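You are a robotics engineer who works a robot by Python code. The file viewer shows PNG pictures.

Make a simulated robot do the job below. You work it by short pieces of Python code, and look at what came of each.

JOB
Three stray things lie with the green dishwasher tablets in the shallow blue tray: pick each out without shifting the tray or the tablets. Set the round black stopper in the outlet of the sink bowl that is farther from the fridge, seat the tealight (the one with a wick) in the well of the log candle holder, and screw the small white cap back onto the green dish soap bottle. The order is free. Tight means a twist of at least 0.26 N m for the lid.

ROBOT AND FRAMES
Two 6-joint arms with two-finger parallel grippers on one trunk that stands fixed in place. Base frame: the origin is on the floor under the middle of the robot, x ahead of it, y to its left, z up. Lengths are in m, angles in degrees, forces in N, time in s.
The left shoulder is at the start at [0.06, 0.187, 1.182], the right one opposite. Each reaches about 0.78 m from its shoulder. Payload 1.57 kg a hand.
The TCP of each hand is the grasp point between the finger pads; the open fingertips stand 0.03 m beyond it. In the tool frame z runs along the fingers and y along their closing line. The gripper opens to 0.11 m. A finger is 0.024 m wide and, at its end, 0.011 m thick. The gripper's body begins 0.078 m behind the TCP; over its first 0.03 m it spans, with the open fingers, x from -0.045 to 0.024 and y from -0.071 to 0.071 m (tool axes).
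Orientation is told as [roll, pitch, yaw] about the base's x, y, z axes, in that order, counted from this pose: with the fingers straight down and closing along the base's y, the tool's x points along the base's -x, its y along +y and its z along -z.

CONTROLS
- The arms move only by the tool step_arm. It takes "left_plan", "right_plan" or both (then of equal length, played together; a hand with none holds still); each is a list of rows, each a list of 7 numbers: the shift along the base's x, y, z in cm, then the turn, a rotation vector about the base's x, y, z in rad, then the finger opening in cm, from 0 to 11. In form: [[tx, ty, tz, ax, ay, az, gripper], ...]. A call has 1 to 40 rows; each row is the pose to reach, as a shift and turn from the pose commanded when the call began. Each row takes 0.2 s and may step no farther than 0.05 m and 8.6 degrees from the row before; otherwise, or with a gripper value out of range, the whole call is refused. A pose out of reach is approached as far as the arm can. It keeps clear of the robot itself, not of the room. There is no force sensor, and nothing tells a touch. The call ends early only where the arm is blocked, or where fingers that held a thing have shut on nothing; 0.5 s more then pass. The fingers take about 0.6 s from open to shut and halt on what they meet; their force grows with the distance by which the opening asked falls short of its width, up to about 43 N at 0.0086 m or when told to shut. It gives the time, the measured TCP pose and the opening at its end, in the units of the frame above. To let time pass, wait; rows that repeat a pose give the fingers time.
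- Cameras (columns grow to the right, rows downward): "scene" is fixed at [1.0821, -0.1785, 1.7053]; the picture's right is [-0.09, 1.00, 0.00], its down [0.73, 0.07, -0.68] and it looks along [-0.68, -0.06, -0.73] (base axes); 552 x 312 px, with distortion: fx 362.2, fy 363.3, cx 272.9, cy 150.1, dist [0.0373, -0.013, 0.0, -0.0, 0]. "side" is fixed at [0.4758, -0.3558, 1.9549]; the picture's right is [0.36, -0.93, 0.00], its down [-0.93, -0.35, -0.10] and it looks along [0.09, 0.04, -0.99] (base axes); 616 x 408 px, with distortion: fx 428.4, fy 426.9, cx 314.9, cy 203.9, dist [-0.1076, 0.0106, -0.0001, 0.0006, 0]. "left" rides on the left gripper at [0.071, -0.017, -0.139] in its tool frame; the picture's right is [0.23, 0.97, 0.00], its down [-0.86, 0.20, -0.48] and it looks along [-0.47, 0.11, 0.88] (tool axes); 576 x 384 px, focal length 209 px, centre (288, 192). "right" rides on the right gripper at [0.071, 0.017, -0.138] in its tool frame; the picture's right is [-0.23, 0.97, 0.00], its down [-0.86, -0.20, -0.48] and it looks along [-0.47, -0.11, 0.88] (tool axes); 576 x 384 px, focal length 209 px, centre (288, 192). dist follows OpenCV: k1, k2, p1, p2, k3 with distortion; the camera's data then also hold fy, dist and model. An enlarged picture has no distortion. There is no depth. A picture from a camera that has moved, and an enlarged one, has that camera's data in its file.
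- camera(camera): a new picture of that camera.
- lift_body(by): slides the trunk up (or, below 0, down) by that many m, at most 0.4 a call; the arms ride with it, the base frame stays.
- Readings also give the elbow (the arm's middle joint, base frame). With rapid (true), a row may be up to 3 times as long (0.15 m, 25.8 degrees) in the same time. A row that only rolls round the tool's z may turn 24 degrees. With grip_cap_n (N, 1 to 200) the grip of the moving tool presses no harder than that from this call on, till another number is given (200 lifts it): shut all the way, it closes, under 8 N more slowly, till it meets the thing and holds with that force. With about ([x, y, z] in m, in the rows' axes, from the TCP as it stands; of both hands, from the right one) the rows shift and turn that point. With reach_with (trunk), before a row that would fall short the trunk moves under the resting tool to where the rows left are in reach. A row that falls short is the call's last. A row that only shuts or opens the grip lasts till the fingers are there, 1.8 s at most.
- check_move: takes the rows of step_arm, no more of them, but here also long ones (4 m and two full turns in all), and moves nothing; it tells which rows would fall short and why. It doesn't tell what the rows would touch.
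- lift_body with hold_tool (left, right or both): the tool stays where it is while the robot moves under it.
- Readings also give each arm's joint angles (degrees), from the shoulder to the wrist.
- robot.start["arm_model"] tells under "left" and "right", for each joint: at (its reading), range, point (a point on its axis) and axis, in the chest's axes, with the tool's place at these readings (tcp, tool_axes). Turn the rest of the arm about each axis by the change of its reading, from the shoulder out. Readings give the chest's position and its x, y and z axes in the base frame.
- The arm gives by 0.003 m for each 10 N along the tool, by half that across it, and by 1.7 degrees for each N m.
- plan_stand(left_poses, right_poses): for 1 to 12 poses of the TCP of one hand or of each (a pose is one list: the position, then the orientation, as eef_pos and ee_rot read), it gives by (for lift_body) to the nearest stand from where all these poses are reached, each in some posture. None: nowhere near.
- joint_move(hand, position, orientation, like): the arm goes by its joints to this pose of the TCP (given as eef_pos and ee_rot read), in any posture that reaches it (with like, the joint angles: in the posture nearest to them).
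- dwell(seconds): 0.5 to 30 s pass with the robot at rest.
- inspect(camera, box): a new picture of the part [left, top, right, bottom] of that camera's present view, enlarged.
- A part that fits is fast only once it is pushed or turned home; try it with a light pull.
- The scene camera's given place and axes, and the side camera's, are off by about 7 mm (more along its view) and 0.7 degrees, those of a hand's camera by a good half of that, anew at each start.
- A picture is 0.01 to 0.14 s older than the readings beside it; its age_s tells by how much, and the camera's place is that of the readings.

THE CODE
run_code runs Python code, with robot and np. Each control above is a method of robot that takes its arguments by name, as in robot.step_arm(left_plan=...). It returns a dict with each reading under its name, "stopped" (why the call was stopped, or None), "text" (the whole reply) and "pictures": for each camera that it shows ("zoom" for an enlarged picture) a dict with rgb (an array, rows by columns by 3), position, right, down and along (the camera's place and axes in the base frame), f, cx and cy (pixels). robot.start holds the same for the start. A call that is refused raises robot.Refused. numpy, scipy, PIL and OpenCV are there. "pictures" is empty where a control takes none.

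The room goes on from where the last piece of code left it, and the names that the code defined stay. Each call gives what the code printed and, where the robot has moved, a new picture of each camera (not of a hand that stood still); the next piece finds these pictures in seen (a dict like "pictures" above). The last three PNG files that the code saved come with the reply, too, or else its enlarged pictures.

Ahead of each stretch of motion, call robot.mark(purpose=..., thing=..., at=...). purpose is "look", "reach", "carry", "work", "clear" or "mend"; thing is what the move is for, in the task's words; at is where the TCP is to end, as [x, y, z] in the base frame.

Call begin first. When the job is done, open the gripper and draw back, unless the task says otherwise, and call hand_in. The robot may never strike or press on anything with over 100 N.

Request:
begin()

```text
The code runs in /workdir/runs/start0.
time: 0.0
left_eef_pos: [0.3443, 0.003, 1.3285]
left_ee_rot: [-0.1, 0.0, 0.0]
left_finger_gap: 0.1101
left_joint angles: [-32.8, 17.7, 0.0, 49.6, 0.0, 112.7, 32.8]
left_elbow: [0.1604, 0.1256, 1.4476]
right_eef_pos: [0.3506, -0.3584, 1.2591]
right_ee_rot: [0.0, 0.1, 0.1]
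right_finger_gap: 0.1101
right_joint angles: [30.4, 10.8, 0.0, 76.1, 0.0, 93.1, -30.4]
right_elbow: [0.1349, -0.2304, 1.4568]
trunk travel left (down, up): [-0.71, 0.28]
chest position: [0.0012, -0.0012, 1.1807]
chest axes: [[1.0, 0.0, -0.0007], [0.0, 1.0, 0.0009], [0.0007, -0.0009, 1.0]]
at 0 s; pictures: scene, right, left, side
```

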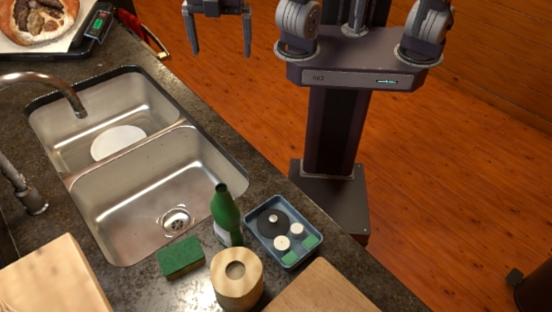

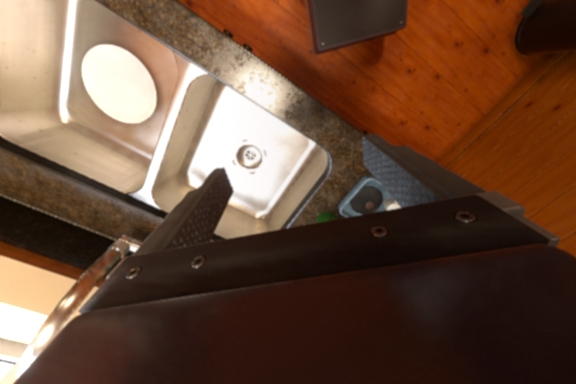

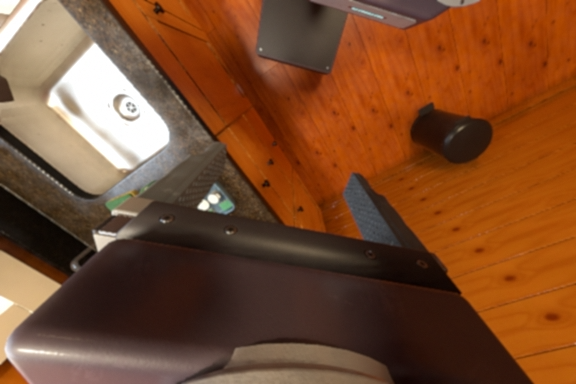

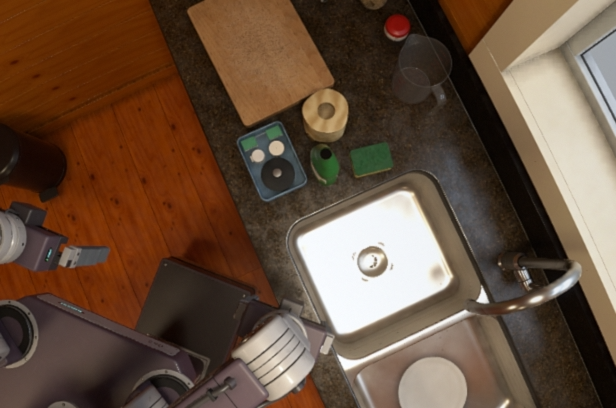

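```python
print(robot.start.keys())
print(robot.start['text'])
print(robot.start['arm_model'])
for k,v in robot.start['pictures'].items():
    print(k,{a:(b if a!='rgb' else b.shape) for a,b in v.items()})
r=robot.inspect(camera='side',box=[220,80,400,215])
print({a:(b if a!='rgb' else b.shape) for a,b in r['pictures']['zoom'].items()})
Z1=r['pictures']['zoom']
r=robot.inspect(camera='scene',box=[190,170,340,312])
Z2=r['pictures']['zoom']
print({a:(b if a!='rgb' else b.shape) for a,b in r['pictures']['zoom'].items()})
```

```text
dict_keys(['stopped', 'text', 'time', 'left_eef_pos', 'left_ee_rot', 'left_finger_gap', 'left_joint angles', 'left_elbow', 'right_eef_pos', 'right_ee_rot', 'right_finger_gap', 'right_joint angles', 'right_elbow', 'trunk travel left (down, up)', 'chest position', 'chest axes', 'pictures', 'arm_model'])
time: 0.0
left_eef_pos: [0.3443, 0.003, 1.3285]
left_ee_rot: [-0.1, 0.0, 0.0]
left_finger_gap: 0.1101
left_joint angles: [-32.8, 17.7, 0.0, 49.6, 0.0, 112.7, 32.8]
left_elbow: [0.1604, 0.1256, 1.4476]
right_eef_pos: [0.3506, -0.3584, 1.2591]
right_ee_rot: [0.0, 0.1, 0.1]
right_finger_gap: 0.1101
right_joint angles: [30.4, 10.8, 0.0, 76.1, 0.0, 93.1, -30.4]
right_elbow: [0.1349, -0.2304, 1.4568]
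trunk travel left (down, up): [-0.71, 0.28]
chest position: [0.0012, -0.0012, 1.1807]
chest axes: [[1.0, 0.0, -0.0007], [0.0, 1.0, 0.0009], [0.0007, -0.0009, 1.0]]
{'left': {'at': [-32.85, 17.69, 0.0, 49.6, 0.0, 112.7, 32.84], 'range': [[-129.0, 129.0], [-18.0, 155.0], [0.0, 0.0], [2.0, 147.0], [-164.0, 164.0], [-55.0, 115.0], [-172.0, 172.0]], 'point': [[0.0592, 0.1884, -0.0998], [0.0592, 0.1884, 0.0002], [0.081, 0.1744, 0.0819], [0.1586, 0.1244, 0.2624], [0.2101, 0.0912, 0.3243], [0.3424, 0.0057, 0.3905], [0.3425, 0.0056, 0.3205]], 'axis': [[-0.0007, 0.0009, 1.0], [0.5424, 0.8401, -0.0004], [0.0, 0.0, 0.0], [0.5424, 0.8401, -0.0004], [-0.7747, 0.5, -0.3871], [0.5424, 0.8401, -0.0004], [-0.0009, 0.0011, 1.0]], 'slides': [False, False, False, False, False, False, False], 'tcp': [0.3427, 0.0055, 0.1475], 'tool_axes': [[-1.0, 0.0001, -0.0009], [0.0001, 1.0, -0.0011], [0.0009, -0.0011, -1.0]]}, 'right': {'at': [30.35, 10.79, 0.0, 76.14, -0.05, 93.11, -30.44], 'range': [[-129.0, 129.0], [-18.0, 155.0], [0.0, 0.0], [2.0, 147.0], [-164.0, 164.0], [-55.0, 115.0], [-172.0, 172.0]], 'point': [[0.0592, -0.1864, -0.0995], [0.0592, -0.1863, 0.0005], [0.0729, -0.1943, 0.0848], [0.1334, -0.2297, 0.275], [0.2012, -0.2693, 0.3127], [0.3484, -0.3555, 0.3221], [0.3484, -0.3556, 0.2521]], 'axis': [[0.0007, -0.0009, -1.0], [0.5053, 0.8629, -0.0004], [0.0, 0.0, 0.0], [0.5053, 0.8629, -0.0004], [0.8617, -0.5046, 0.0546], [0.5054, 0.8629, -0.0012], [-0.0004, -0.0012, -1.0]], 'slides': [False, False, False, False, False, False, False], 'tcp': [0.3483, -0.3558, 0.0791], 'tool_axes': [[-1.0, -0.0014, 0.0004], [-0.0014, 1.0, -0.0012], [-0.0004, -0.0012, -1.0]]}}
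scene {'position': array([ 1.0821, -0.1785,  1.7053]), 'right': array([-0.0892,  0.996 ,  0.    ]), 'down': array([ 0.7274,  0.0651, -0.6831]), 'along': array([-0.6804, -0.0609, -0.7303]), 'f': 362.2, 'cx': 272.9, 'cy': 150.1, 'fy': 363.3, 'dist': array([ 0.0373, -0.013 ,  0.    , -0.    ,  0.    ]), 'model': 'radial', 'age_s': 0.11, 'rgb': (312, 552, 3)}
right {'position': array([ 0.279 , -0.3402,  1.3992]), 'right': array([ 2.257e-01,  9.743e-01, -3.000e-04]), 'down': array([ 0.8561, -0.1981,  0.4774]), 'along': array([ 0.465 , -0.108 , -0.8787]), 'f': 209.4, 'cx': 288.0, 'cy': 192.0, 'age_s': 0.116, 'rgb': (384, 576, 3)}
left {'position': array([ 0.2723, -0.0131,  1.4662]), 'right': array([-2.274e-01,  9.738e-01,  9.000e-04]), 'down': array([0.8558, 0.1994, 0.4774]), 'along': array([ 0.4648,  0.1093, -0.8786]), 'f': 209.4, 'cx': 288.0, 'cy': 192.0, 'age_s': 0.086, 'rgb': (384, 576, 3)}
side {'position': array([ 0.4758, -0.3558,  1.9549]), 'right': array([ 0.3553, -0.9348,  0.    ]), 'down': array([-0.93  , -0.3534, -0.1011]), 'along': array([ 0.0945,  0.0359, -0.9949]), 'f': 428.4, 'cx': 314.9, 'cy': 203.9, 'fy': 426.9, 'dist': array([-1.076e-01,  1.060e-02, -1.000e-04,  6.000e-04,  0.000e+00]), 'model': 'radial', 'age_s': 0.102, 'rgb': (408, 616, 3)}
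{'position': array([ 0.4758, -0.3558,  1.9549]), 'right': array([ 0.3553, -0.9348,  0.    ]), 'down': array([-0.93  , -0.3534, -0.1011]), 'along': array([ 0.0945,  0.0359, -0.9949]), 'f': 1280.5, 'cx': 323.2, 'cy': 377.0, 'age_s': 0.102, 'rgb': (411, 616, 3)}
{'position': array([ 1.0821, -0.1785,  1.7053]), 'right': array([-0.0892,  0.996 ,  0.    ]), 'down': array([ 0.7274,  0.0651, -0.6831]), 'along': array([-0.6804, -0.0609, -0.7303]), 'f': 810.8, 'cx': 293.5, 'cy': -44.4, 'age_s': 0.11, 'rgb': (315, 552, 3)}
at 0 s; pictures: 002_zoom.png, 003_zoom.png
```

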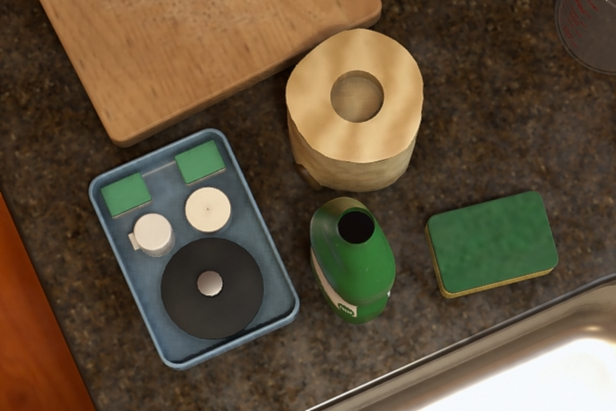

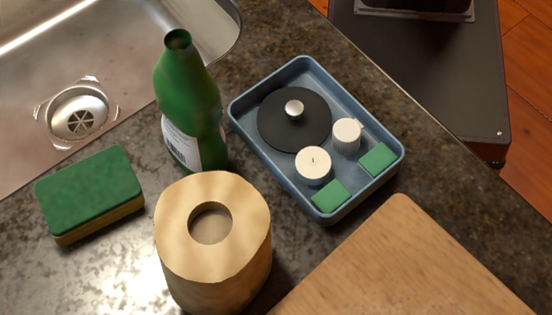

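```python
from PIL import Image
import cv2
def zoom(cam,box,name=None,scale=2):
    r=robot.inspect(camera=cam,box=box)
    p=r['pictures']['zoom']
    if name:
        im=Image.fromarray(p['rgb'])
        im=im.resize((im.width*scale,im.height*scale),Image.BICUBIC)
        im.save(name)
    print(name,p['f'],p['cx'],p['cy'],p['rgb'].shape)
    return p
A1=zoom('side',[228,118,318,204],'a1.png')
A2=zoom('scene',[238,192,330,272],'a2.png')
```

```text
a1.png 2020.6 507.5 410.2 (411, 616, 3)
a2.png 1436.3 231.9 -165.5 (315, 552, 3)
at 0 s; pictures: a1.png, a2.png
```

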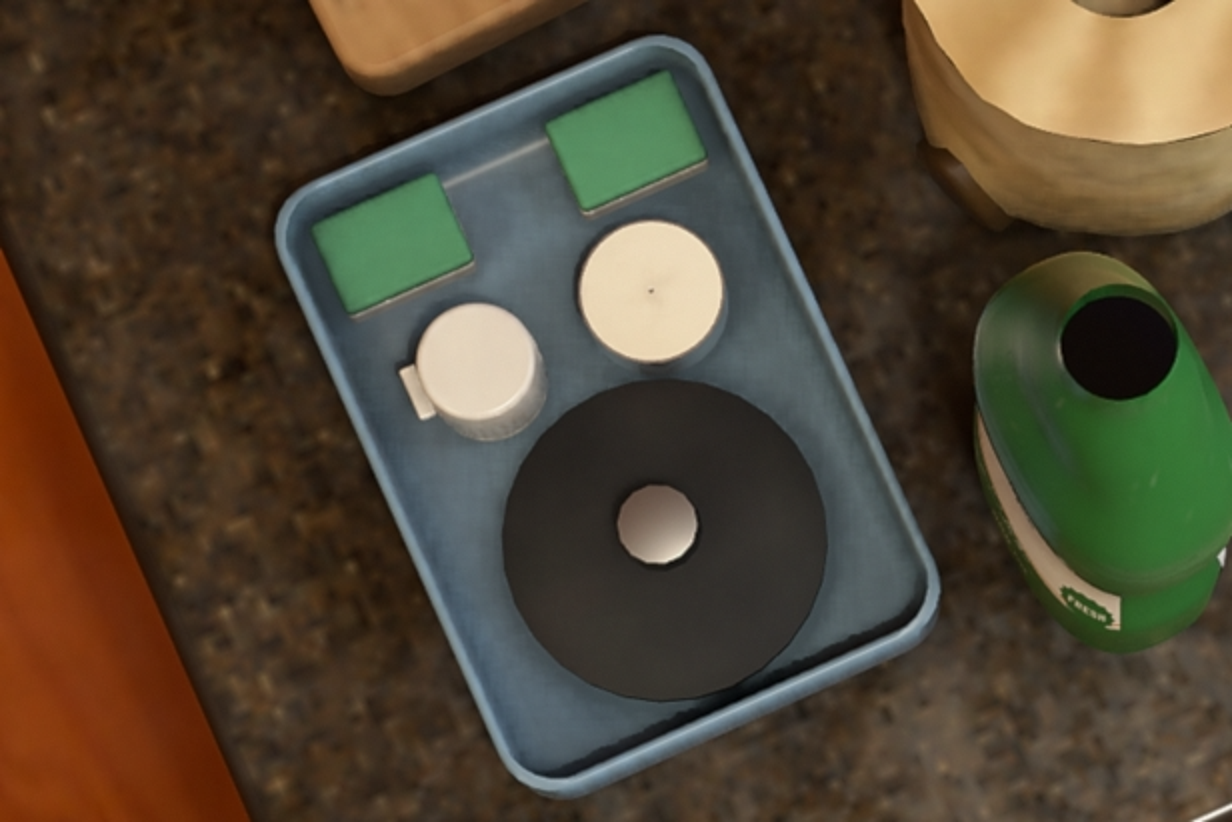

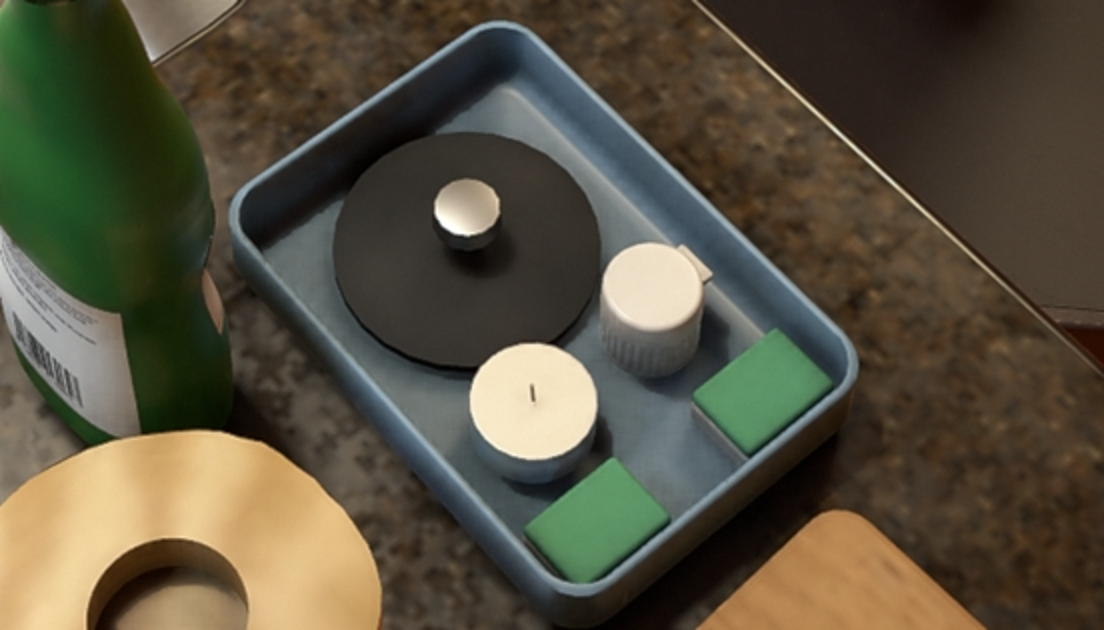

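```python
for c in ['scene','right','left']:
    p=robot.camera(camera=c)['pictures'][c]
    im=Image.fromarray(p['rgb']); im=im.resize((im.width*2,im.height*2),Image.BICUBIC); im.save(c+'.png')
```

```text
at 0 s; pictures: scene.png, right.png, left.png
```

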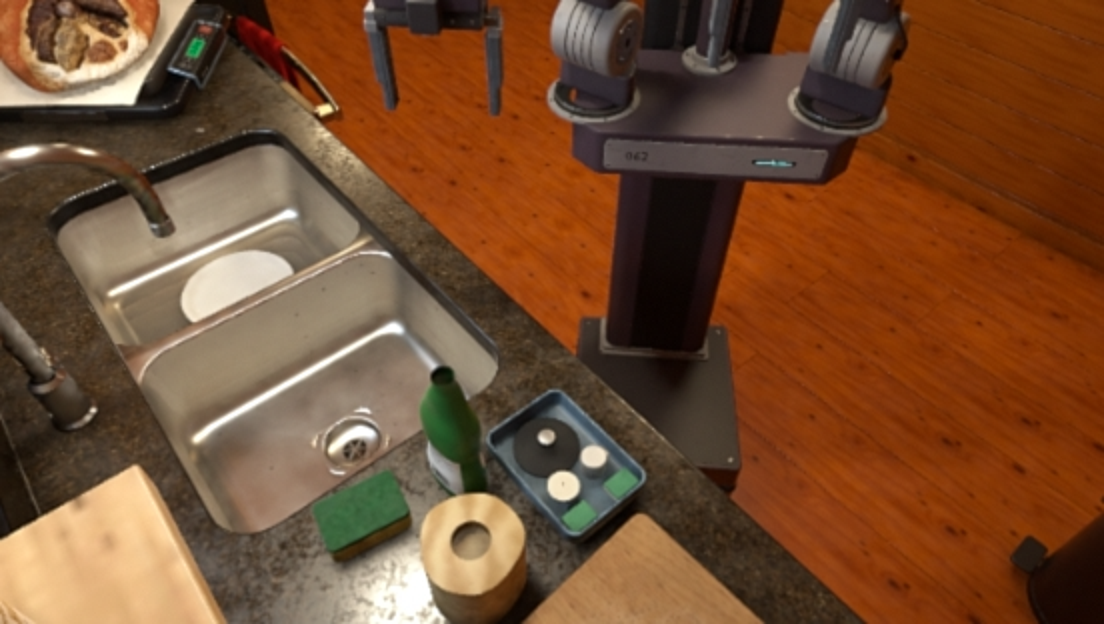

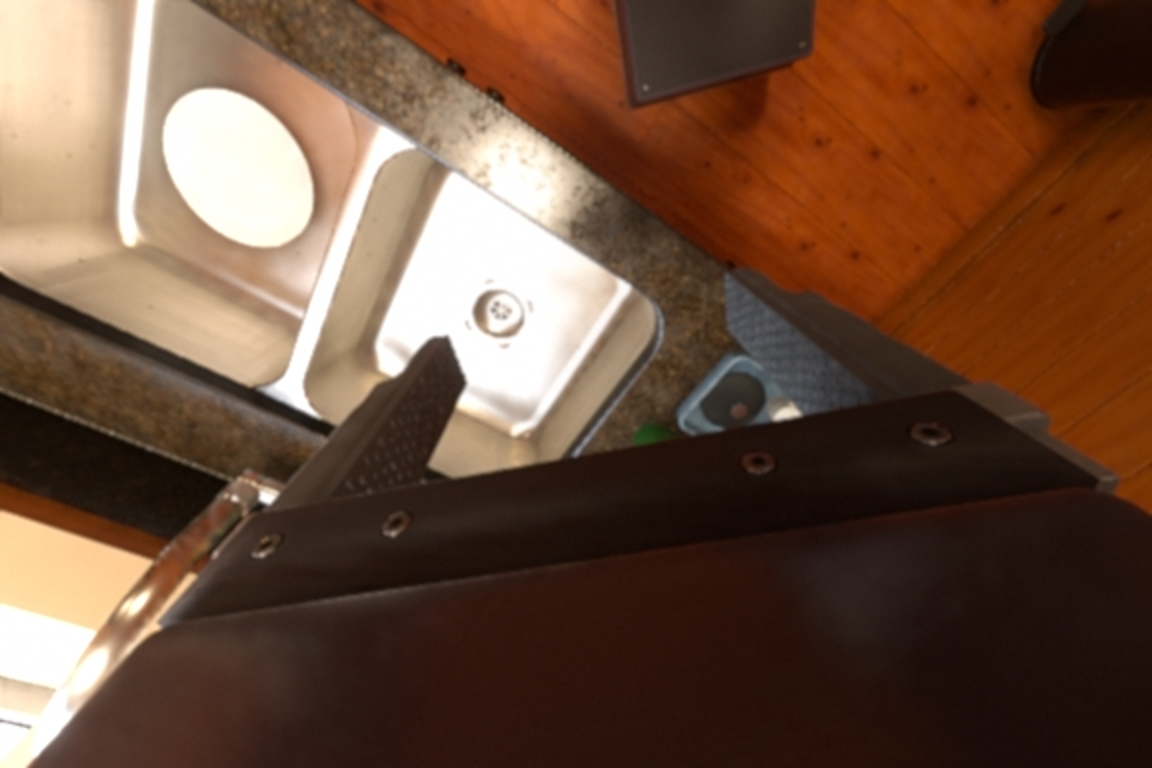

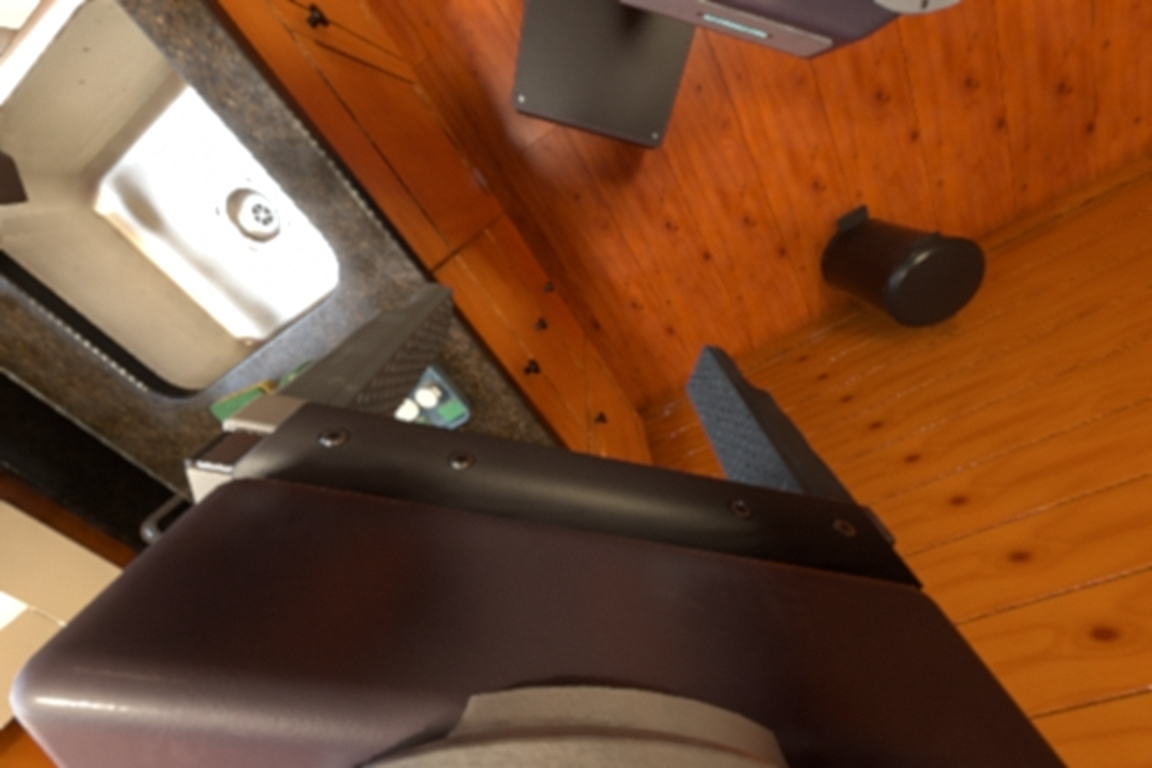

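```python
B1=zoom('side',[290,82,392,190],'b1.png')
B2=zoom('scene',[195,175,275,255],'b2.png')
B3=zoom('scene',[195,240,285,312],'b3.png')
```

```text
b1.png 1601.2 209.2 462.6 (411, 616, 3)
b2.png 1433.4 425.6 -98.1 (315, 552, 3)
b3.png 1603.7 420.9 -395.2 (315, 552, 3)
at 0 s; pictures: b1.png, b2.png, b3.png
```

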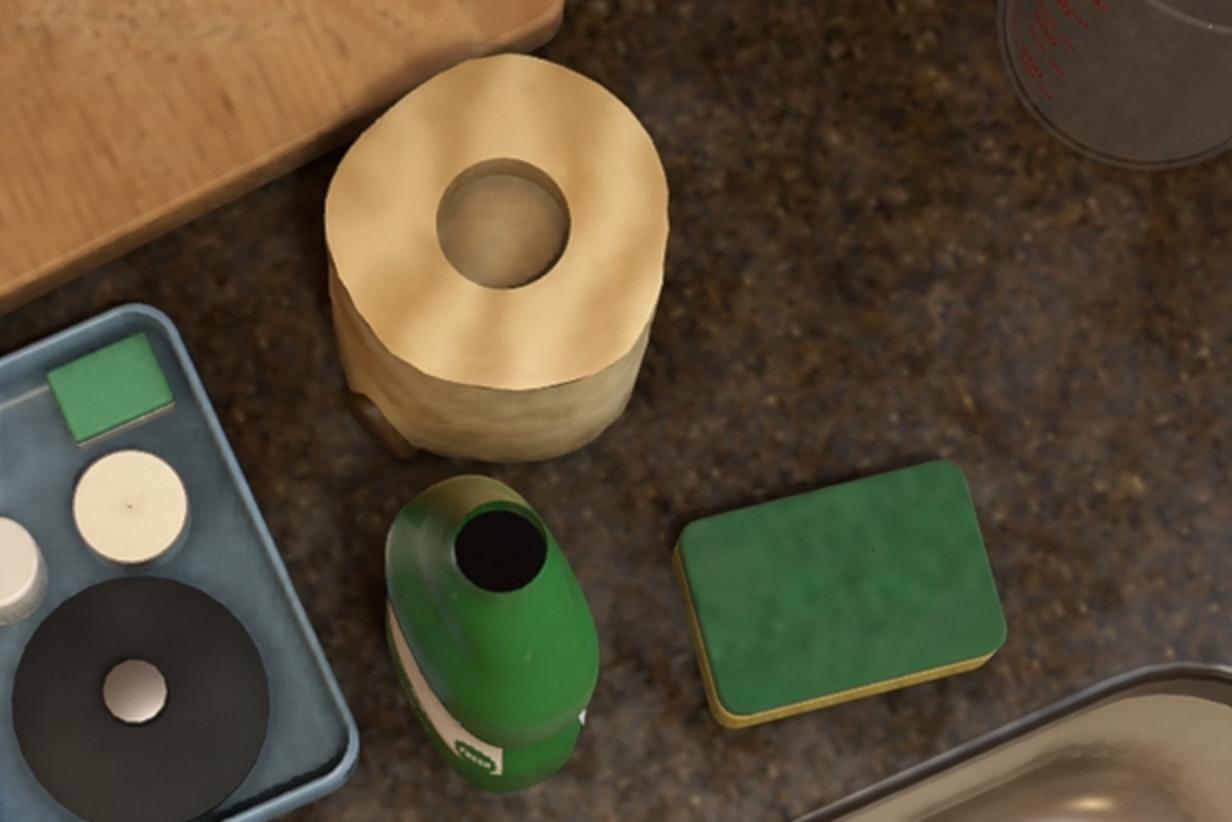

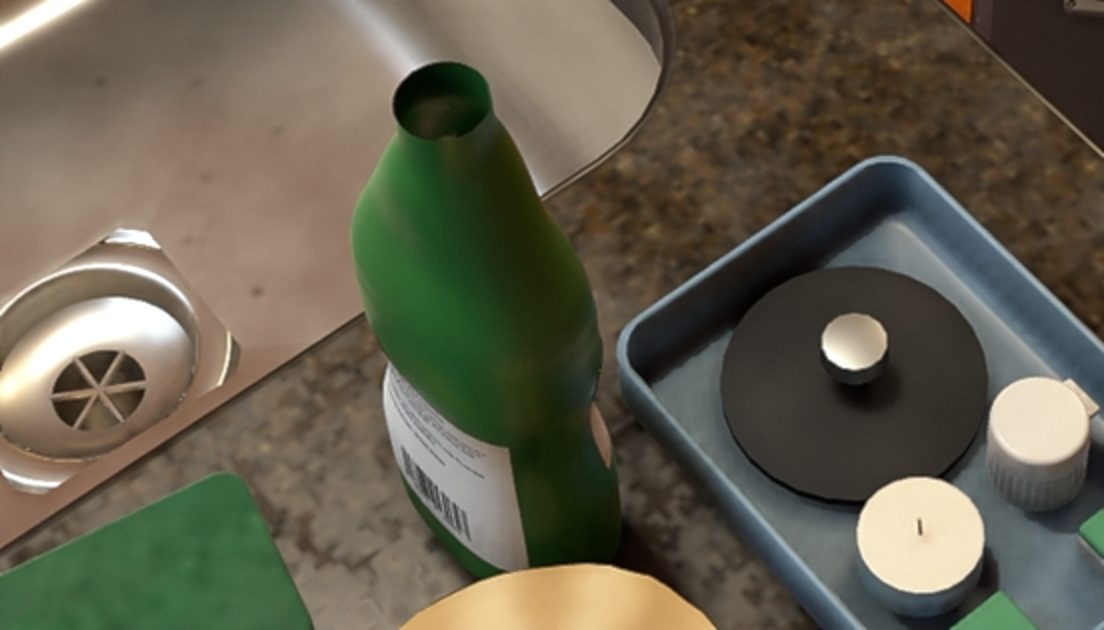

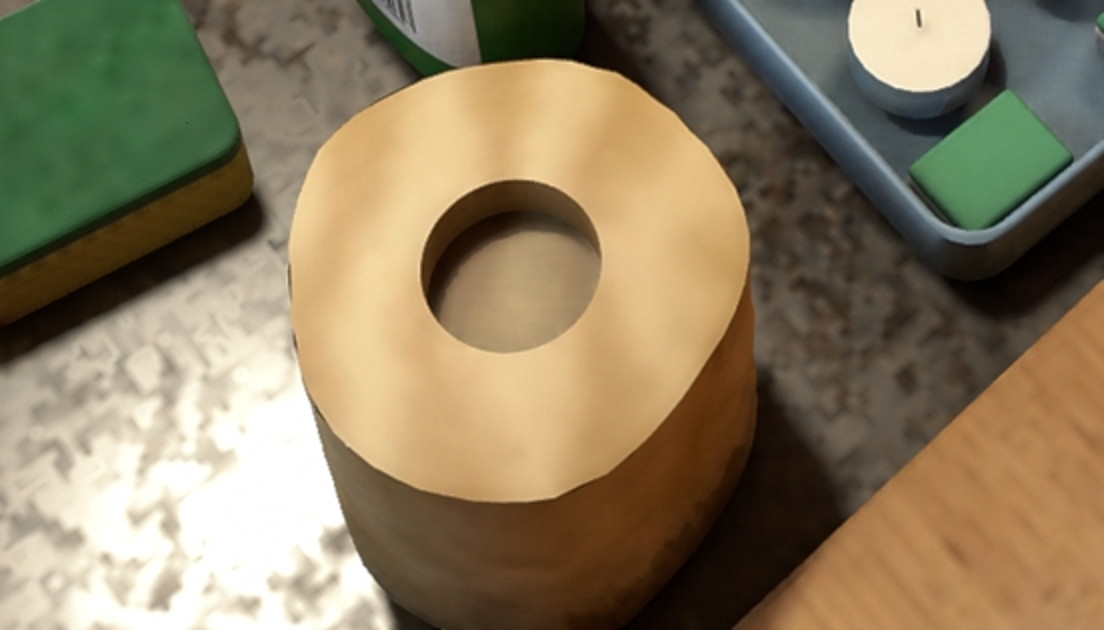

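```python
C1=zoom('side',[325,230,425,295],'c1.png')
C2=zoom('scene',[130,195,222,247],'c2.png')
C3=zoom('side',[340,290,600,408],'c3.png')
```

```text
c1.png 2605.7 -61.8 -155.6 (411, 616, 3)
c2.png 2189.5 858.7 -268.5 (315, 552, 3)
c3.png 930.7 -55.0 -92.7 (411, 616, 3)
at 0 s; pictures: c1.png, c2.png, c3.png
```

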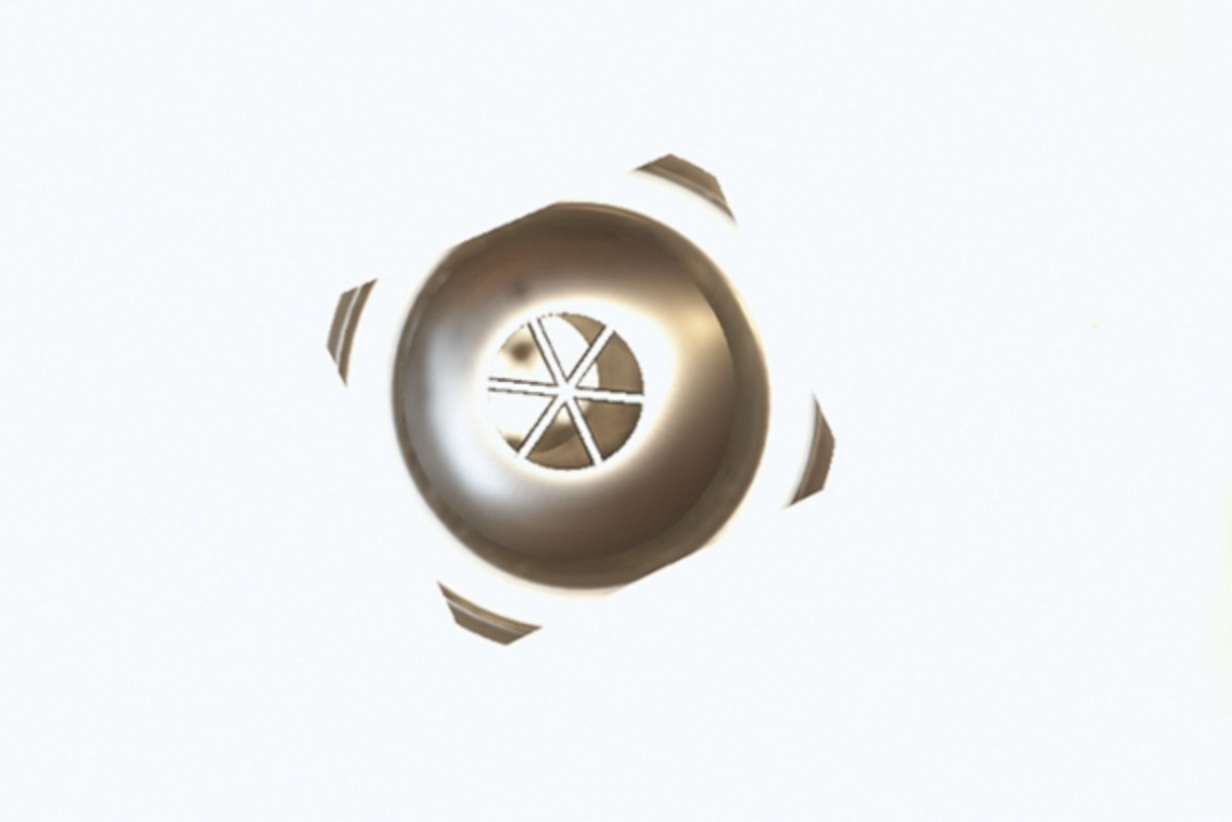

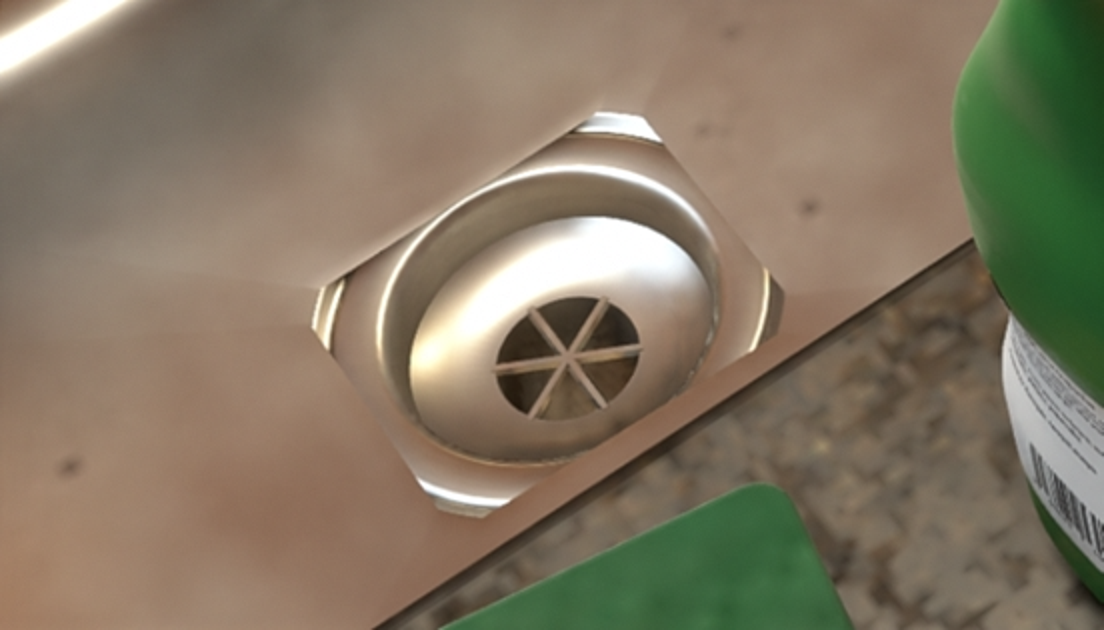

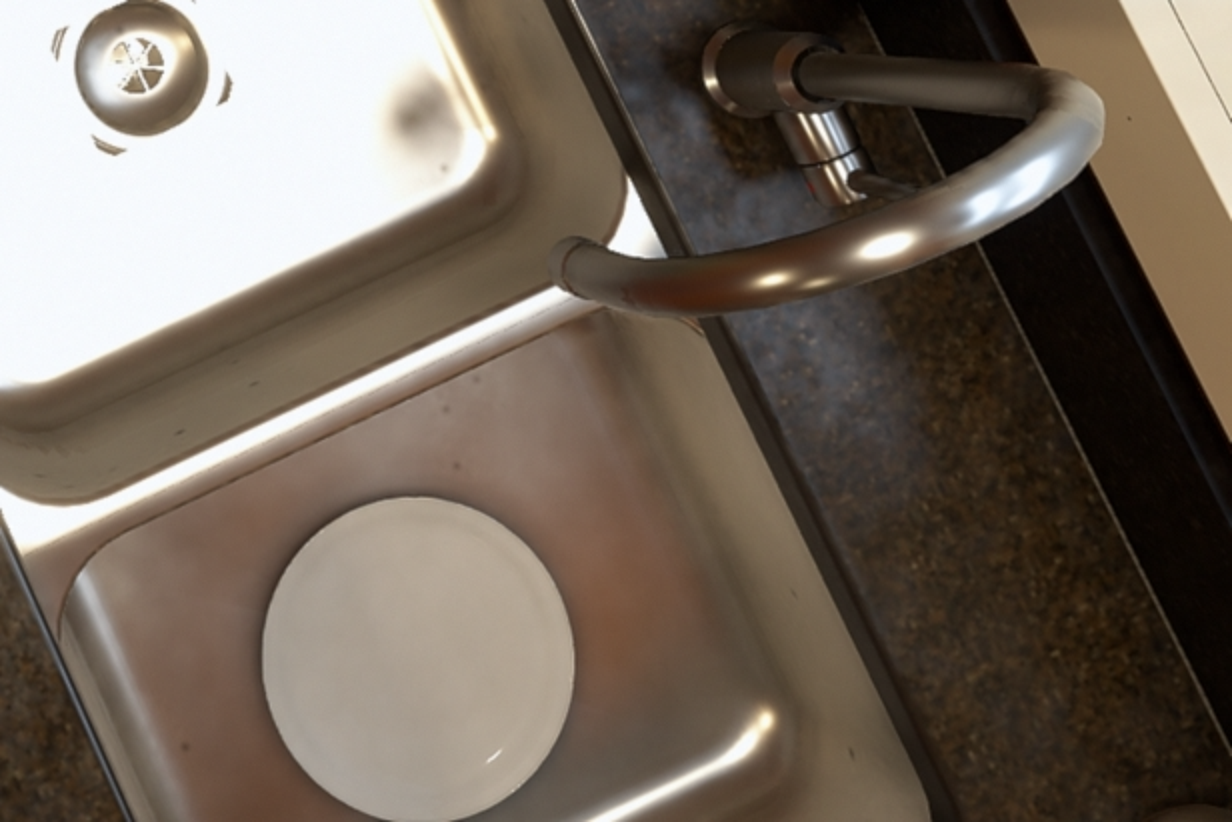

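```python
from scipy.spatial.transform import Rotation as Rot
np.set_printoptions(precision=4,suppress=True,linewidth=150)
def ray(p,u,v,s=1):
    u/=s; v/=s
    if 'dist' in p:
        K=np.array([[p['f'],0,p['cx']],[0,p['fy'],p['cy']],[0,0,1]])
        x,y=cv2.undistortPoints(np.array([[[u,v]]],float),K,np.array(p['dist'],float))[0,0]
    else:
        x=(u-p['cx'])/p['f']; y=(v-p['cy'])/p['f']
    d=p['along']+x*p['right']+y*p['down']
    return np.array(p['position']),d/np.linalg.norm(d)
def tri(*rays):
    A=np.zeros((3,3));b=np.zeros(3)
    for o,d in rays:
        M=np.eye(3)-np.outer(d,d);A+=M;b+=M@o
    X=np.linalg.solve(A,b)
    return X,[round(float(np.linalg.norm(np.cross(X-o,d))),4) for o,d in rays]
def onz(r,z):
    o,d=r; return o+d*(z-o[2])/d[2]
pts={
'wick':((A1,651,291),(A2,533,394)),
'knob':((A1,657,523),(A2,467,207)),
'disc':((A1,665,540),(A2,467,248)),
'cap':((A1,475,361),(A2,652,286)),
'tab1a':((A1,546,124),(A2,669,519)),
'tab1b':((A1,583,211),(A2,613,457)),
'tab1c':((A1,707,158),(A2,524,529)),
'tab2a':((A1,435,173),(A2,746,455)),
'tab2b':((A1,472,260),(A2,693,396)),
'tab2c':((A1,351,314),(A2,777,328)),
'tab2d':((A1,312,228),(A2,833,384)),
'neck':((B1,501,546),(B2,442,99)),
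'well':((B1,503,223),(B3,511,265)),
'drain':((C1,566,391),(C2,568,358)),
'dr1':((C1,670,154),(C2,488,517)),
'dr2':((C1,835,445),(C2,311,326)),
'dr3':((C1,506,645),(C2,598,113)),
'dr4':((C1,327,346),(C2,785,294)),
'trayA':((A1,686,44),(A2,580,590)),
'trayB':((A1,285,212),(A2,851,368)),
'trayC':((A1,535,783),(A2,502,25)),
'trayD':((A1,930,610),(A2,235,208)),
}
for k,(a,b) in pts.items():
    print(k,*tri(ray(*a,s=2),ray(*b,s=2)))
```

```text
wick [ 0.665  -0.1909  0.9534] [0.0049, 0.0049]
knob [ 0.6092 -0.2151  0.962 ] [0.0049, 0.0049]
disc [ 0.6089 -0.2151  0.9385] [0.0049, 0.0049]
cap [ 0.6311 -0.158   0.9618] [0.0052, 0.0052]
tab1a [ 0.697  -0.1494  0.9471] [0.0053, 0.0053]
tab1b [ 0.6793 -0.1663  0.9471] [0.0052, 0.0052]
tab1c [ 0.7035 -0.1905  0.9465] [0.0049, 0.0049]
tab2a [ 0.6751 -0.1279  0.947 ] [0.0055, 0.0055]
tab2b [ 0.6575 -0.1443  0.9463] [0.0049, 0.0049]
tab2c [ 0.6333 -0.1205  0.947 ] [0.0046, 0.0046]
tab2d [ 0.6504 -0.1035  0.9474] [0.005, 0.005]
neck [ 0.6562 -0.315   1.1317] [0.0043, 0.0043]
well [ 0.7722 -0.2755  1.023 ] [0.0049, 0.0049]
drain [ 0.4976 -0.5281  0.7073] [0.005, 0.005]
dr1 [ 0.5574 -0.5283  0.73  ] [0.0044, 0.0044]
dr2 [ 0.5079 -0.5879  0.7307] [0.0052, 0.0052]
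dr3 [ 0.4374 -0.5317  0.7316] [0.0049, 0.0049]
dr4 [ 0.4871 -0.4693  0.7299] [0.005, 0.005]
trayA [ 0.7262 -0.1751  0.9578] [0.0033, 0.0033]
trayB [ 0.6502 -0.0987  0.9573] [0.0055, 0.0055]
trayC [ 0.5381 -0.21    0.958 ] [0.005, 0.005]
trayD [ 0.6135 -0.2856  0.9581] [0.0045, 0.0045]
at 0 s; pictures: none, as the robot has not moved
```

```python
D1=zoom('scene',[170,0,270,62],'d1.png')
D2=zoom('side',[10,205,130,290],'d2.png')
D3=zoom('side',[240,285,360,385],'d3.png')
```

```text
d1.png 1856.9 545.9 762.6 (315, 552, 3)
d2.png 1925.9 1465.1 -4.9 (411, 616, 3)
d3.png 1685.9 368.5 -321.7 (411, 616, 3)
at 0 s; pictures: d1.png, d2.png, d3.png
```

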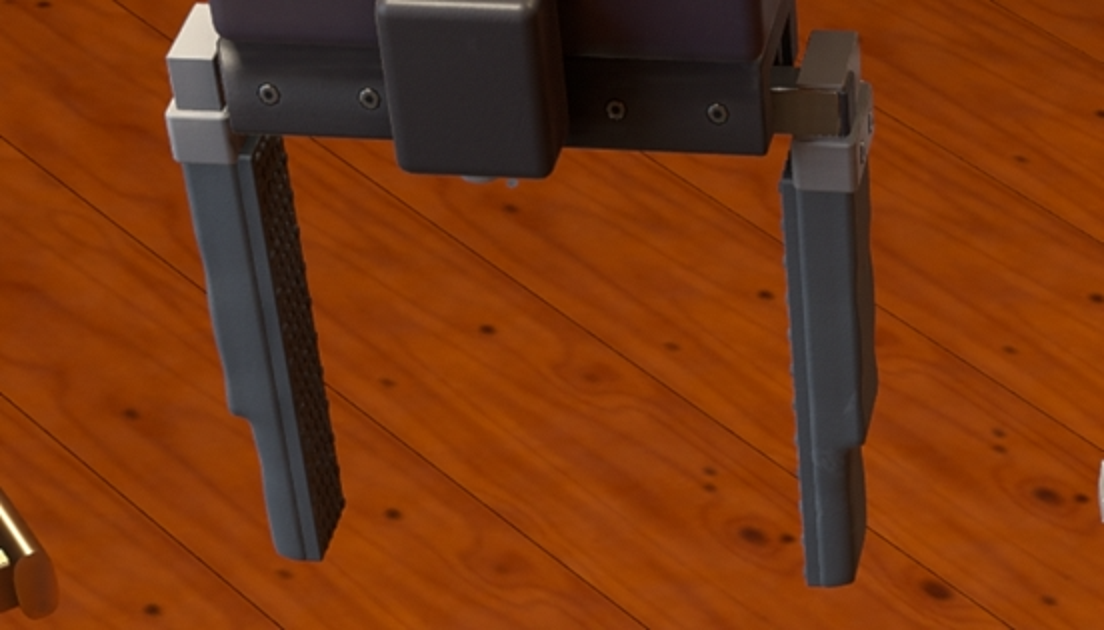

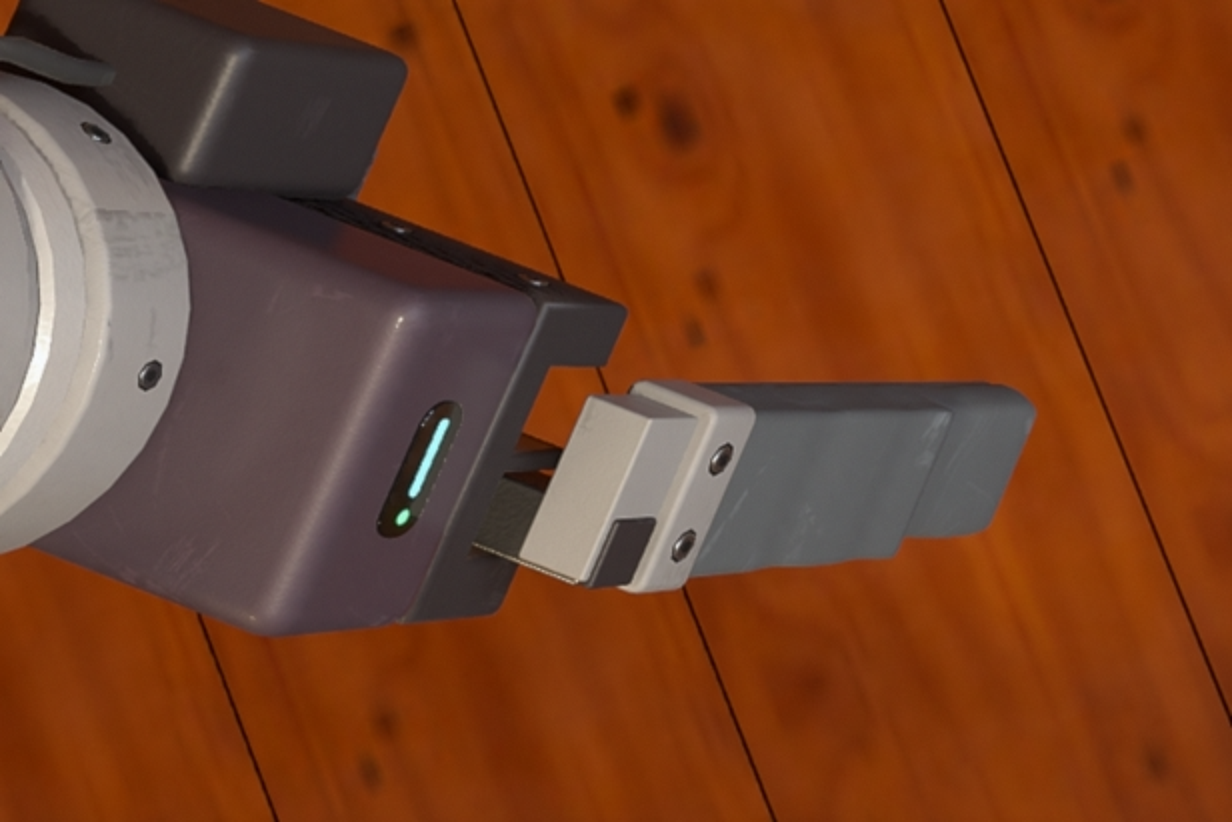

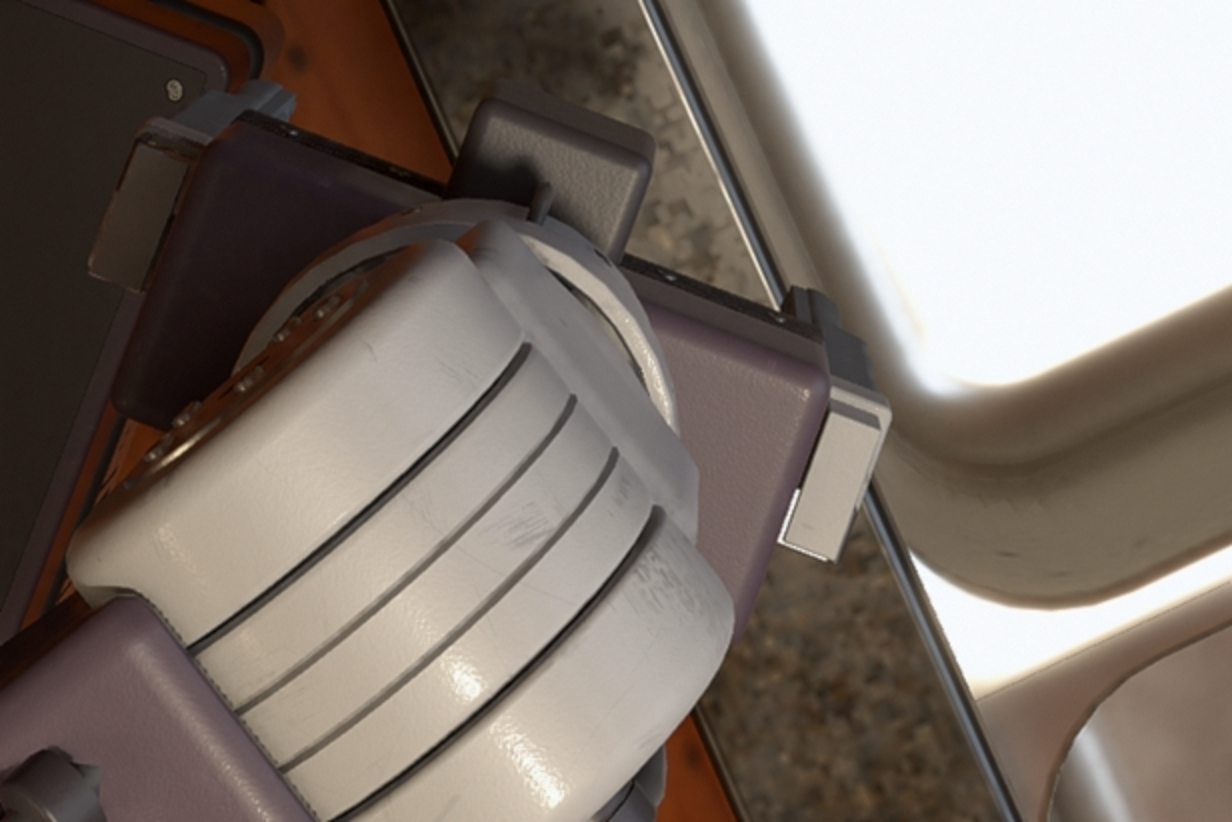

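```python
E1=zoom('right',[190,115,310,195],'e1.png')
E2=zoom('right',[300,125,450,225],'e2.png')
E3=zoom('left',[80,80,280,220],'e3.png')
```

```text
e1.png 1005.2 470.4 369.6 (384, 576, 3)
e2.png 804.2 -46.1 257.3 (384, 576, 3)
e3.png 574.4 584.2 307.2 (384, 576, 3)
at 0 s; pictures: e1.png, e2.png, e3.png
```

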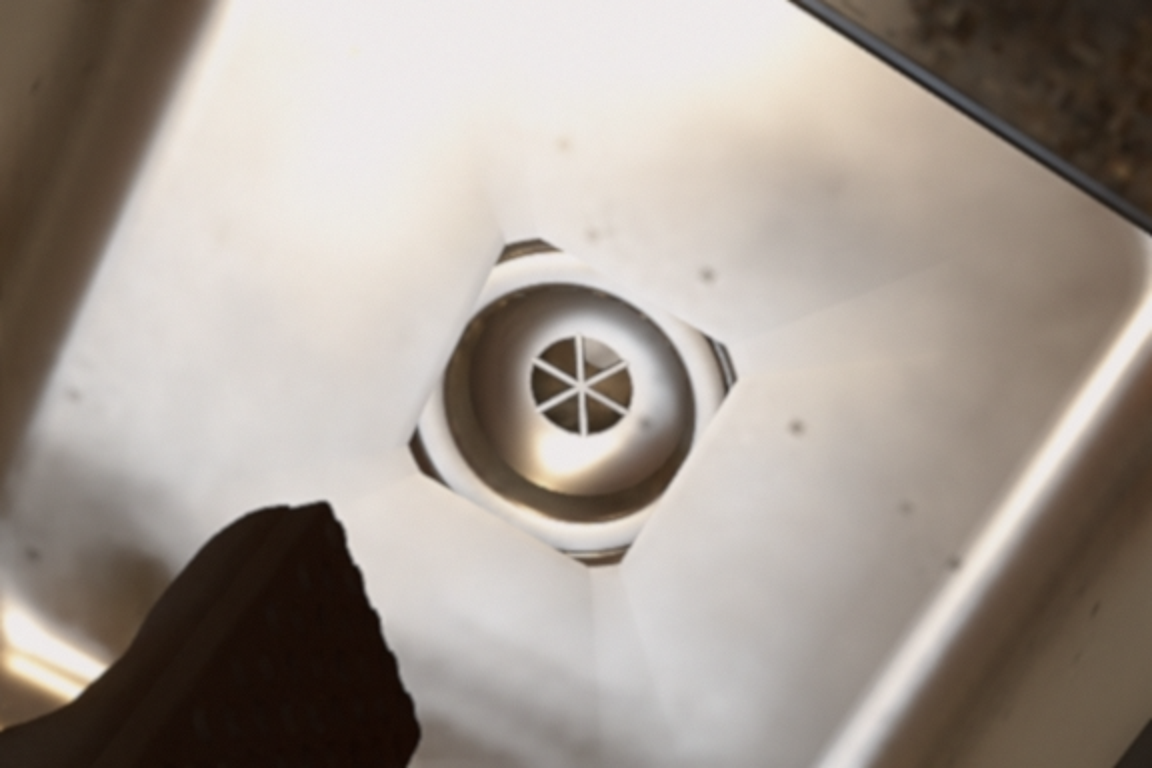

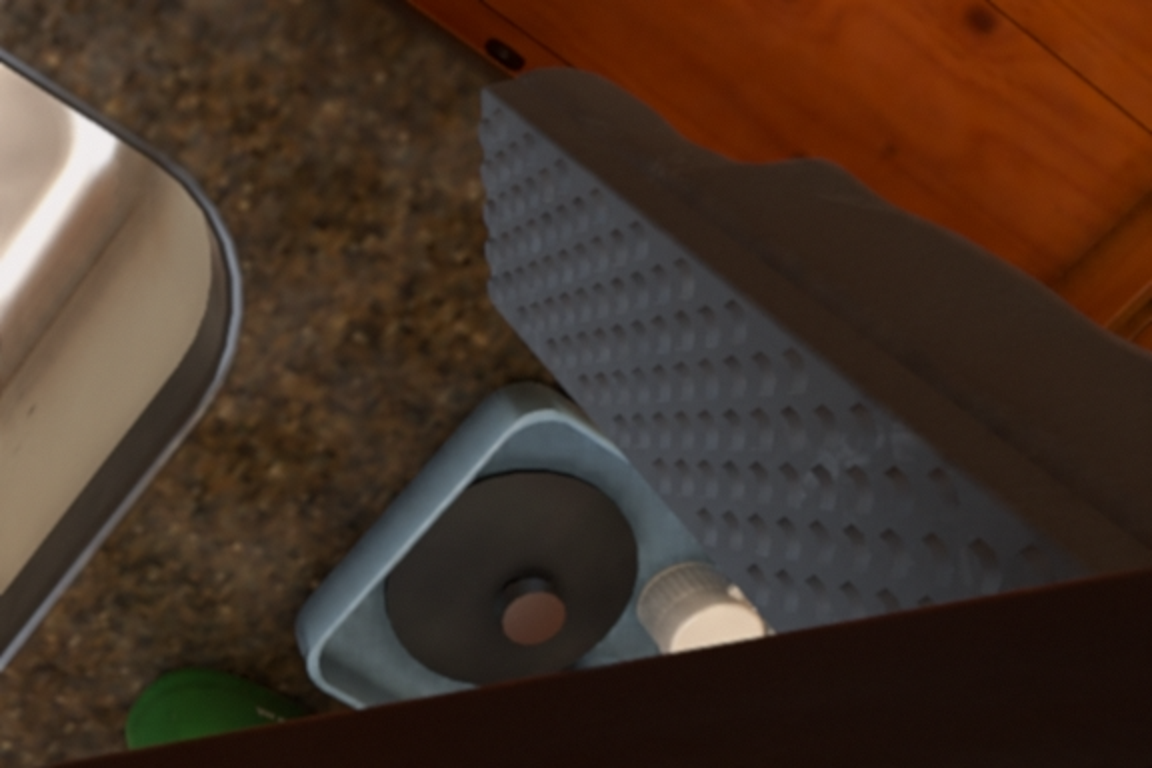

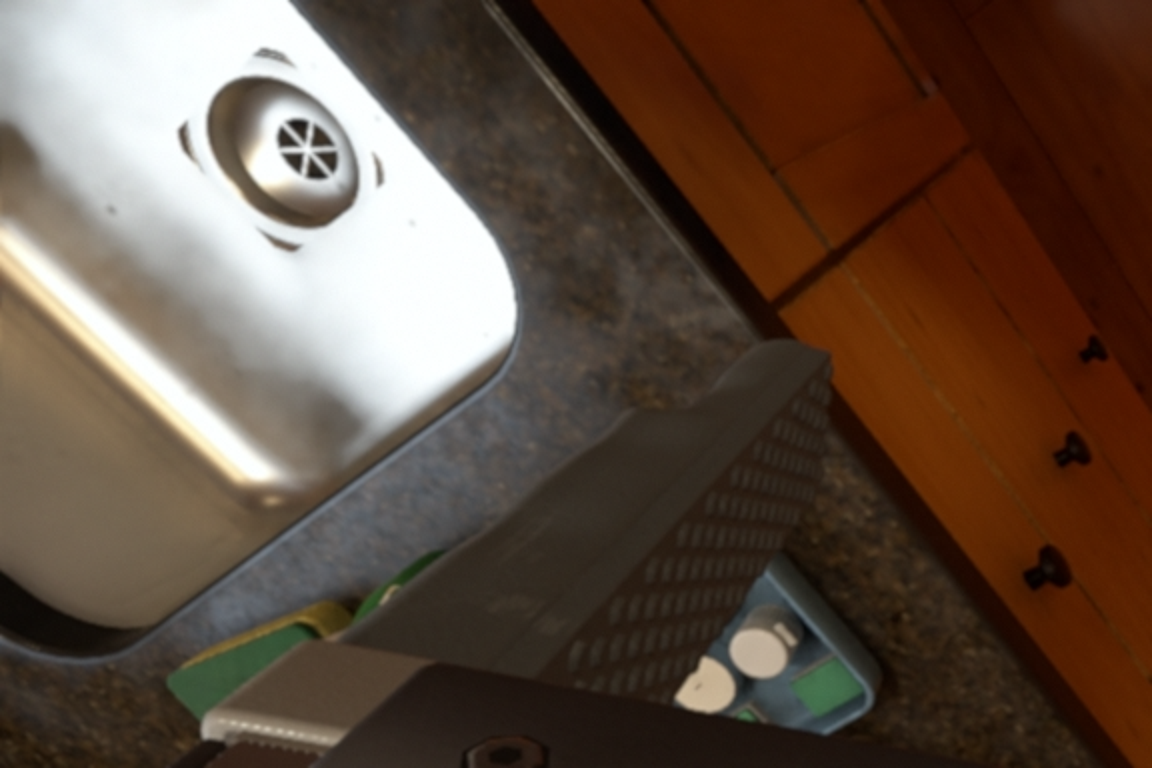

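```python
E4=zoom('left',[320,160,470,280],'e4.png')
E5=zoom('left',[240,10,390,110],'e5.png')
E6=zoom('right',[295,0,425,80],'e6.png')
```

```text
e4.png 670.2 -54.4 102.4 (384, 576, 3)
e5.png 804.2 184.3 698.9 (384, 576, 3)
e6.png 927.9 -31.0 850.7 (384, 576, 3)
at 0 s; pictures: e4.png, e5.png, e6.png
```

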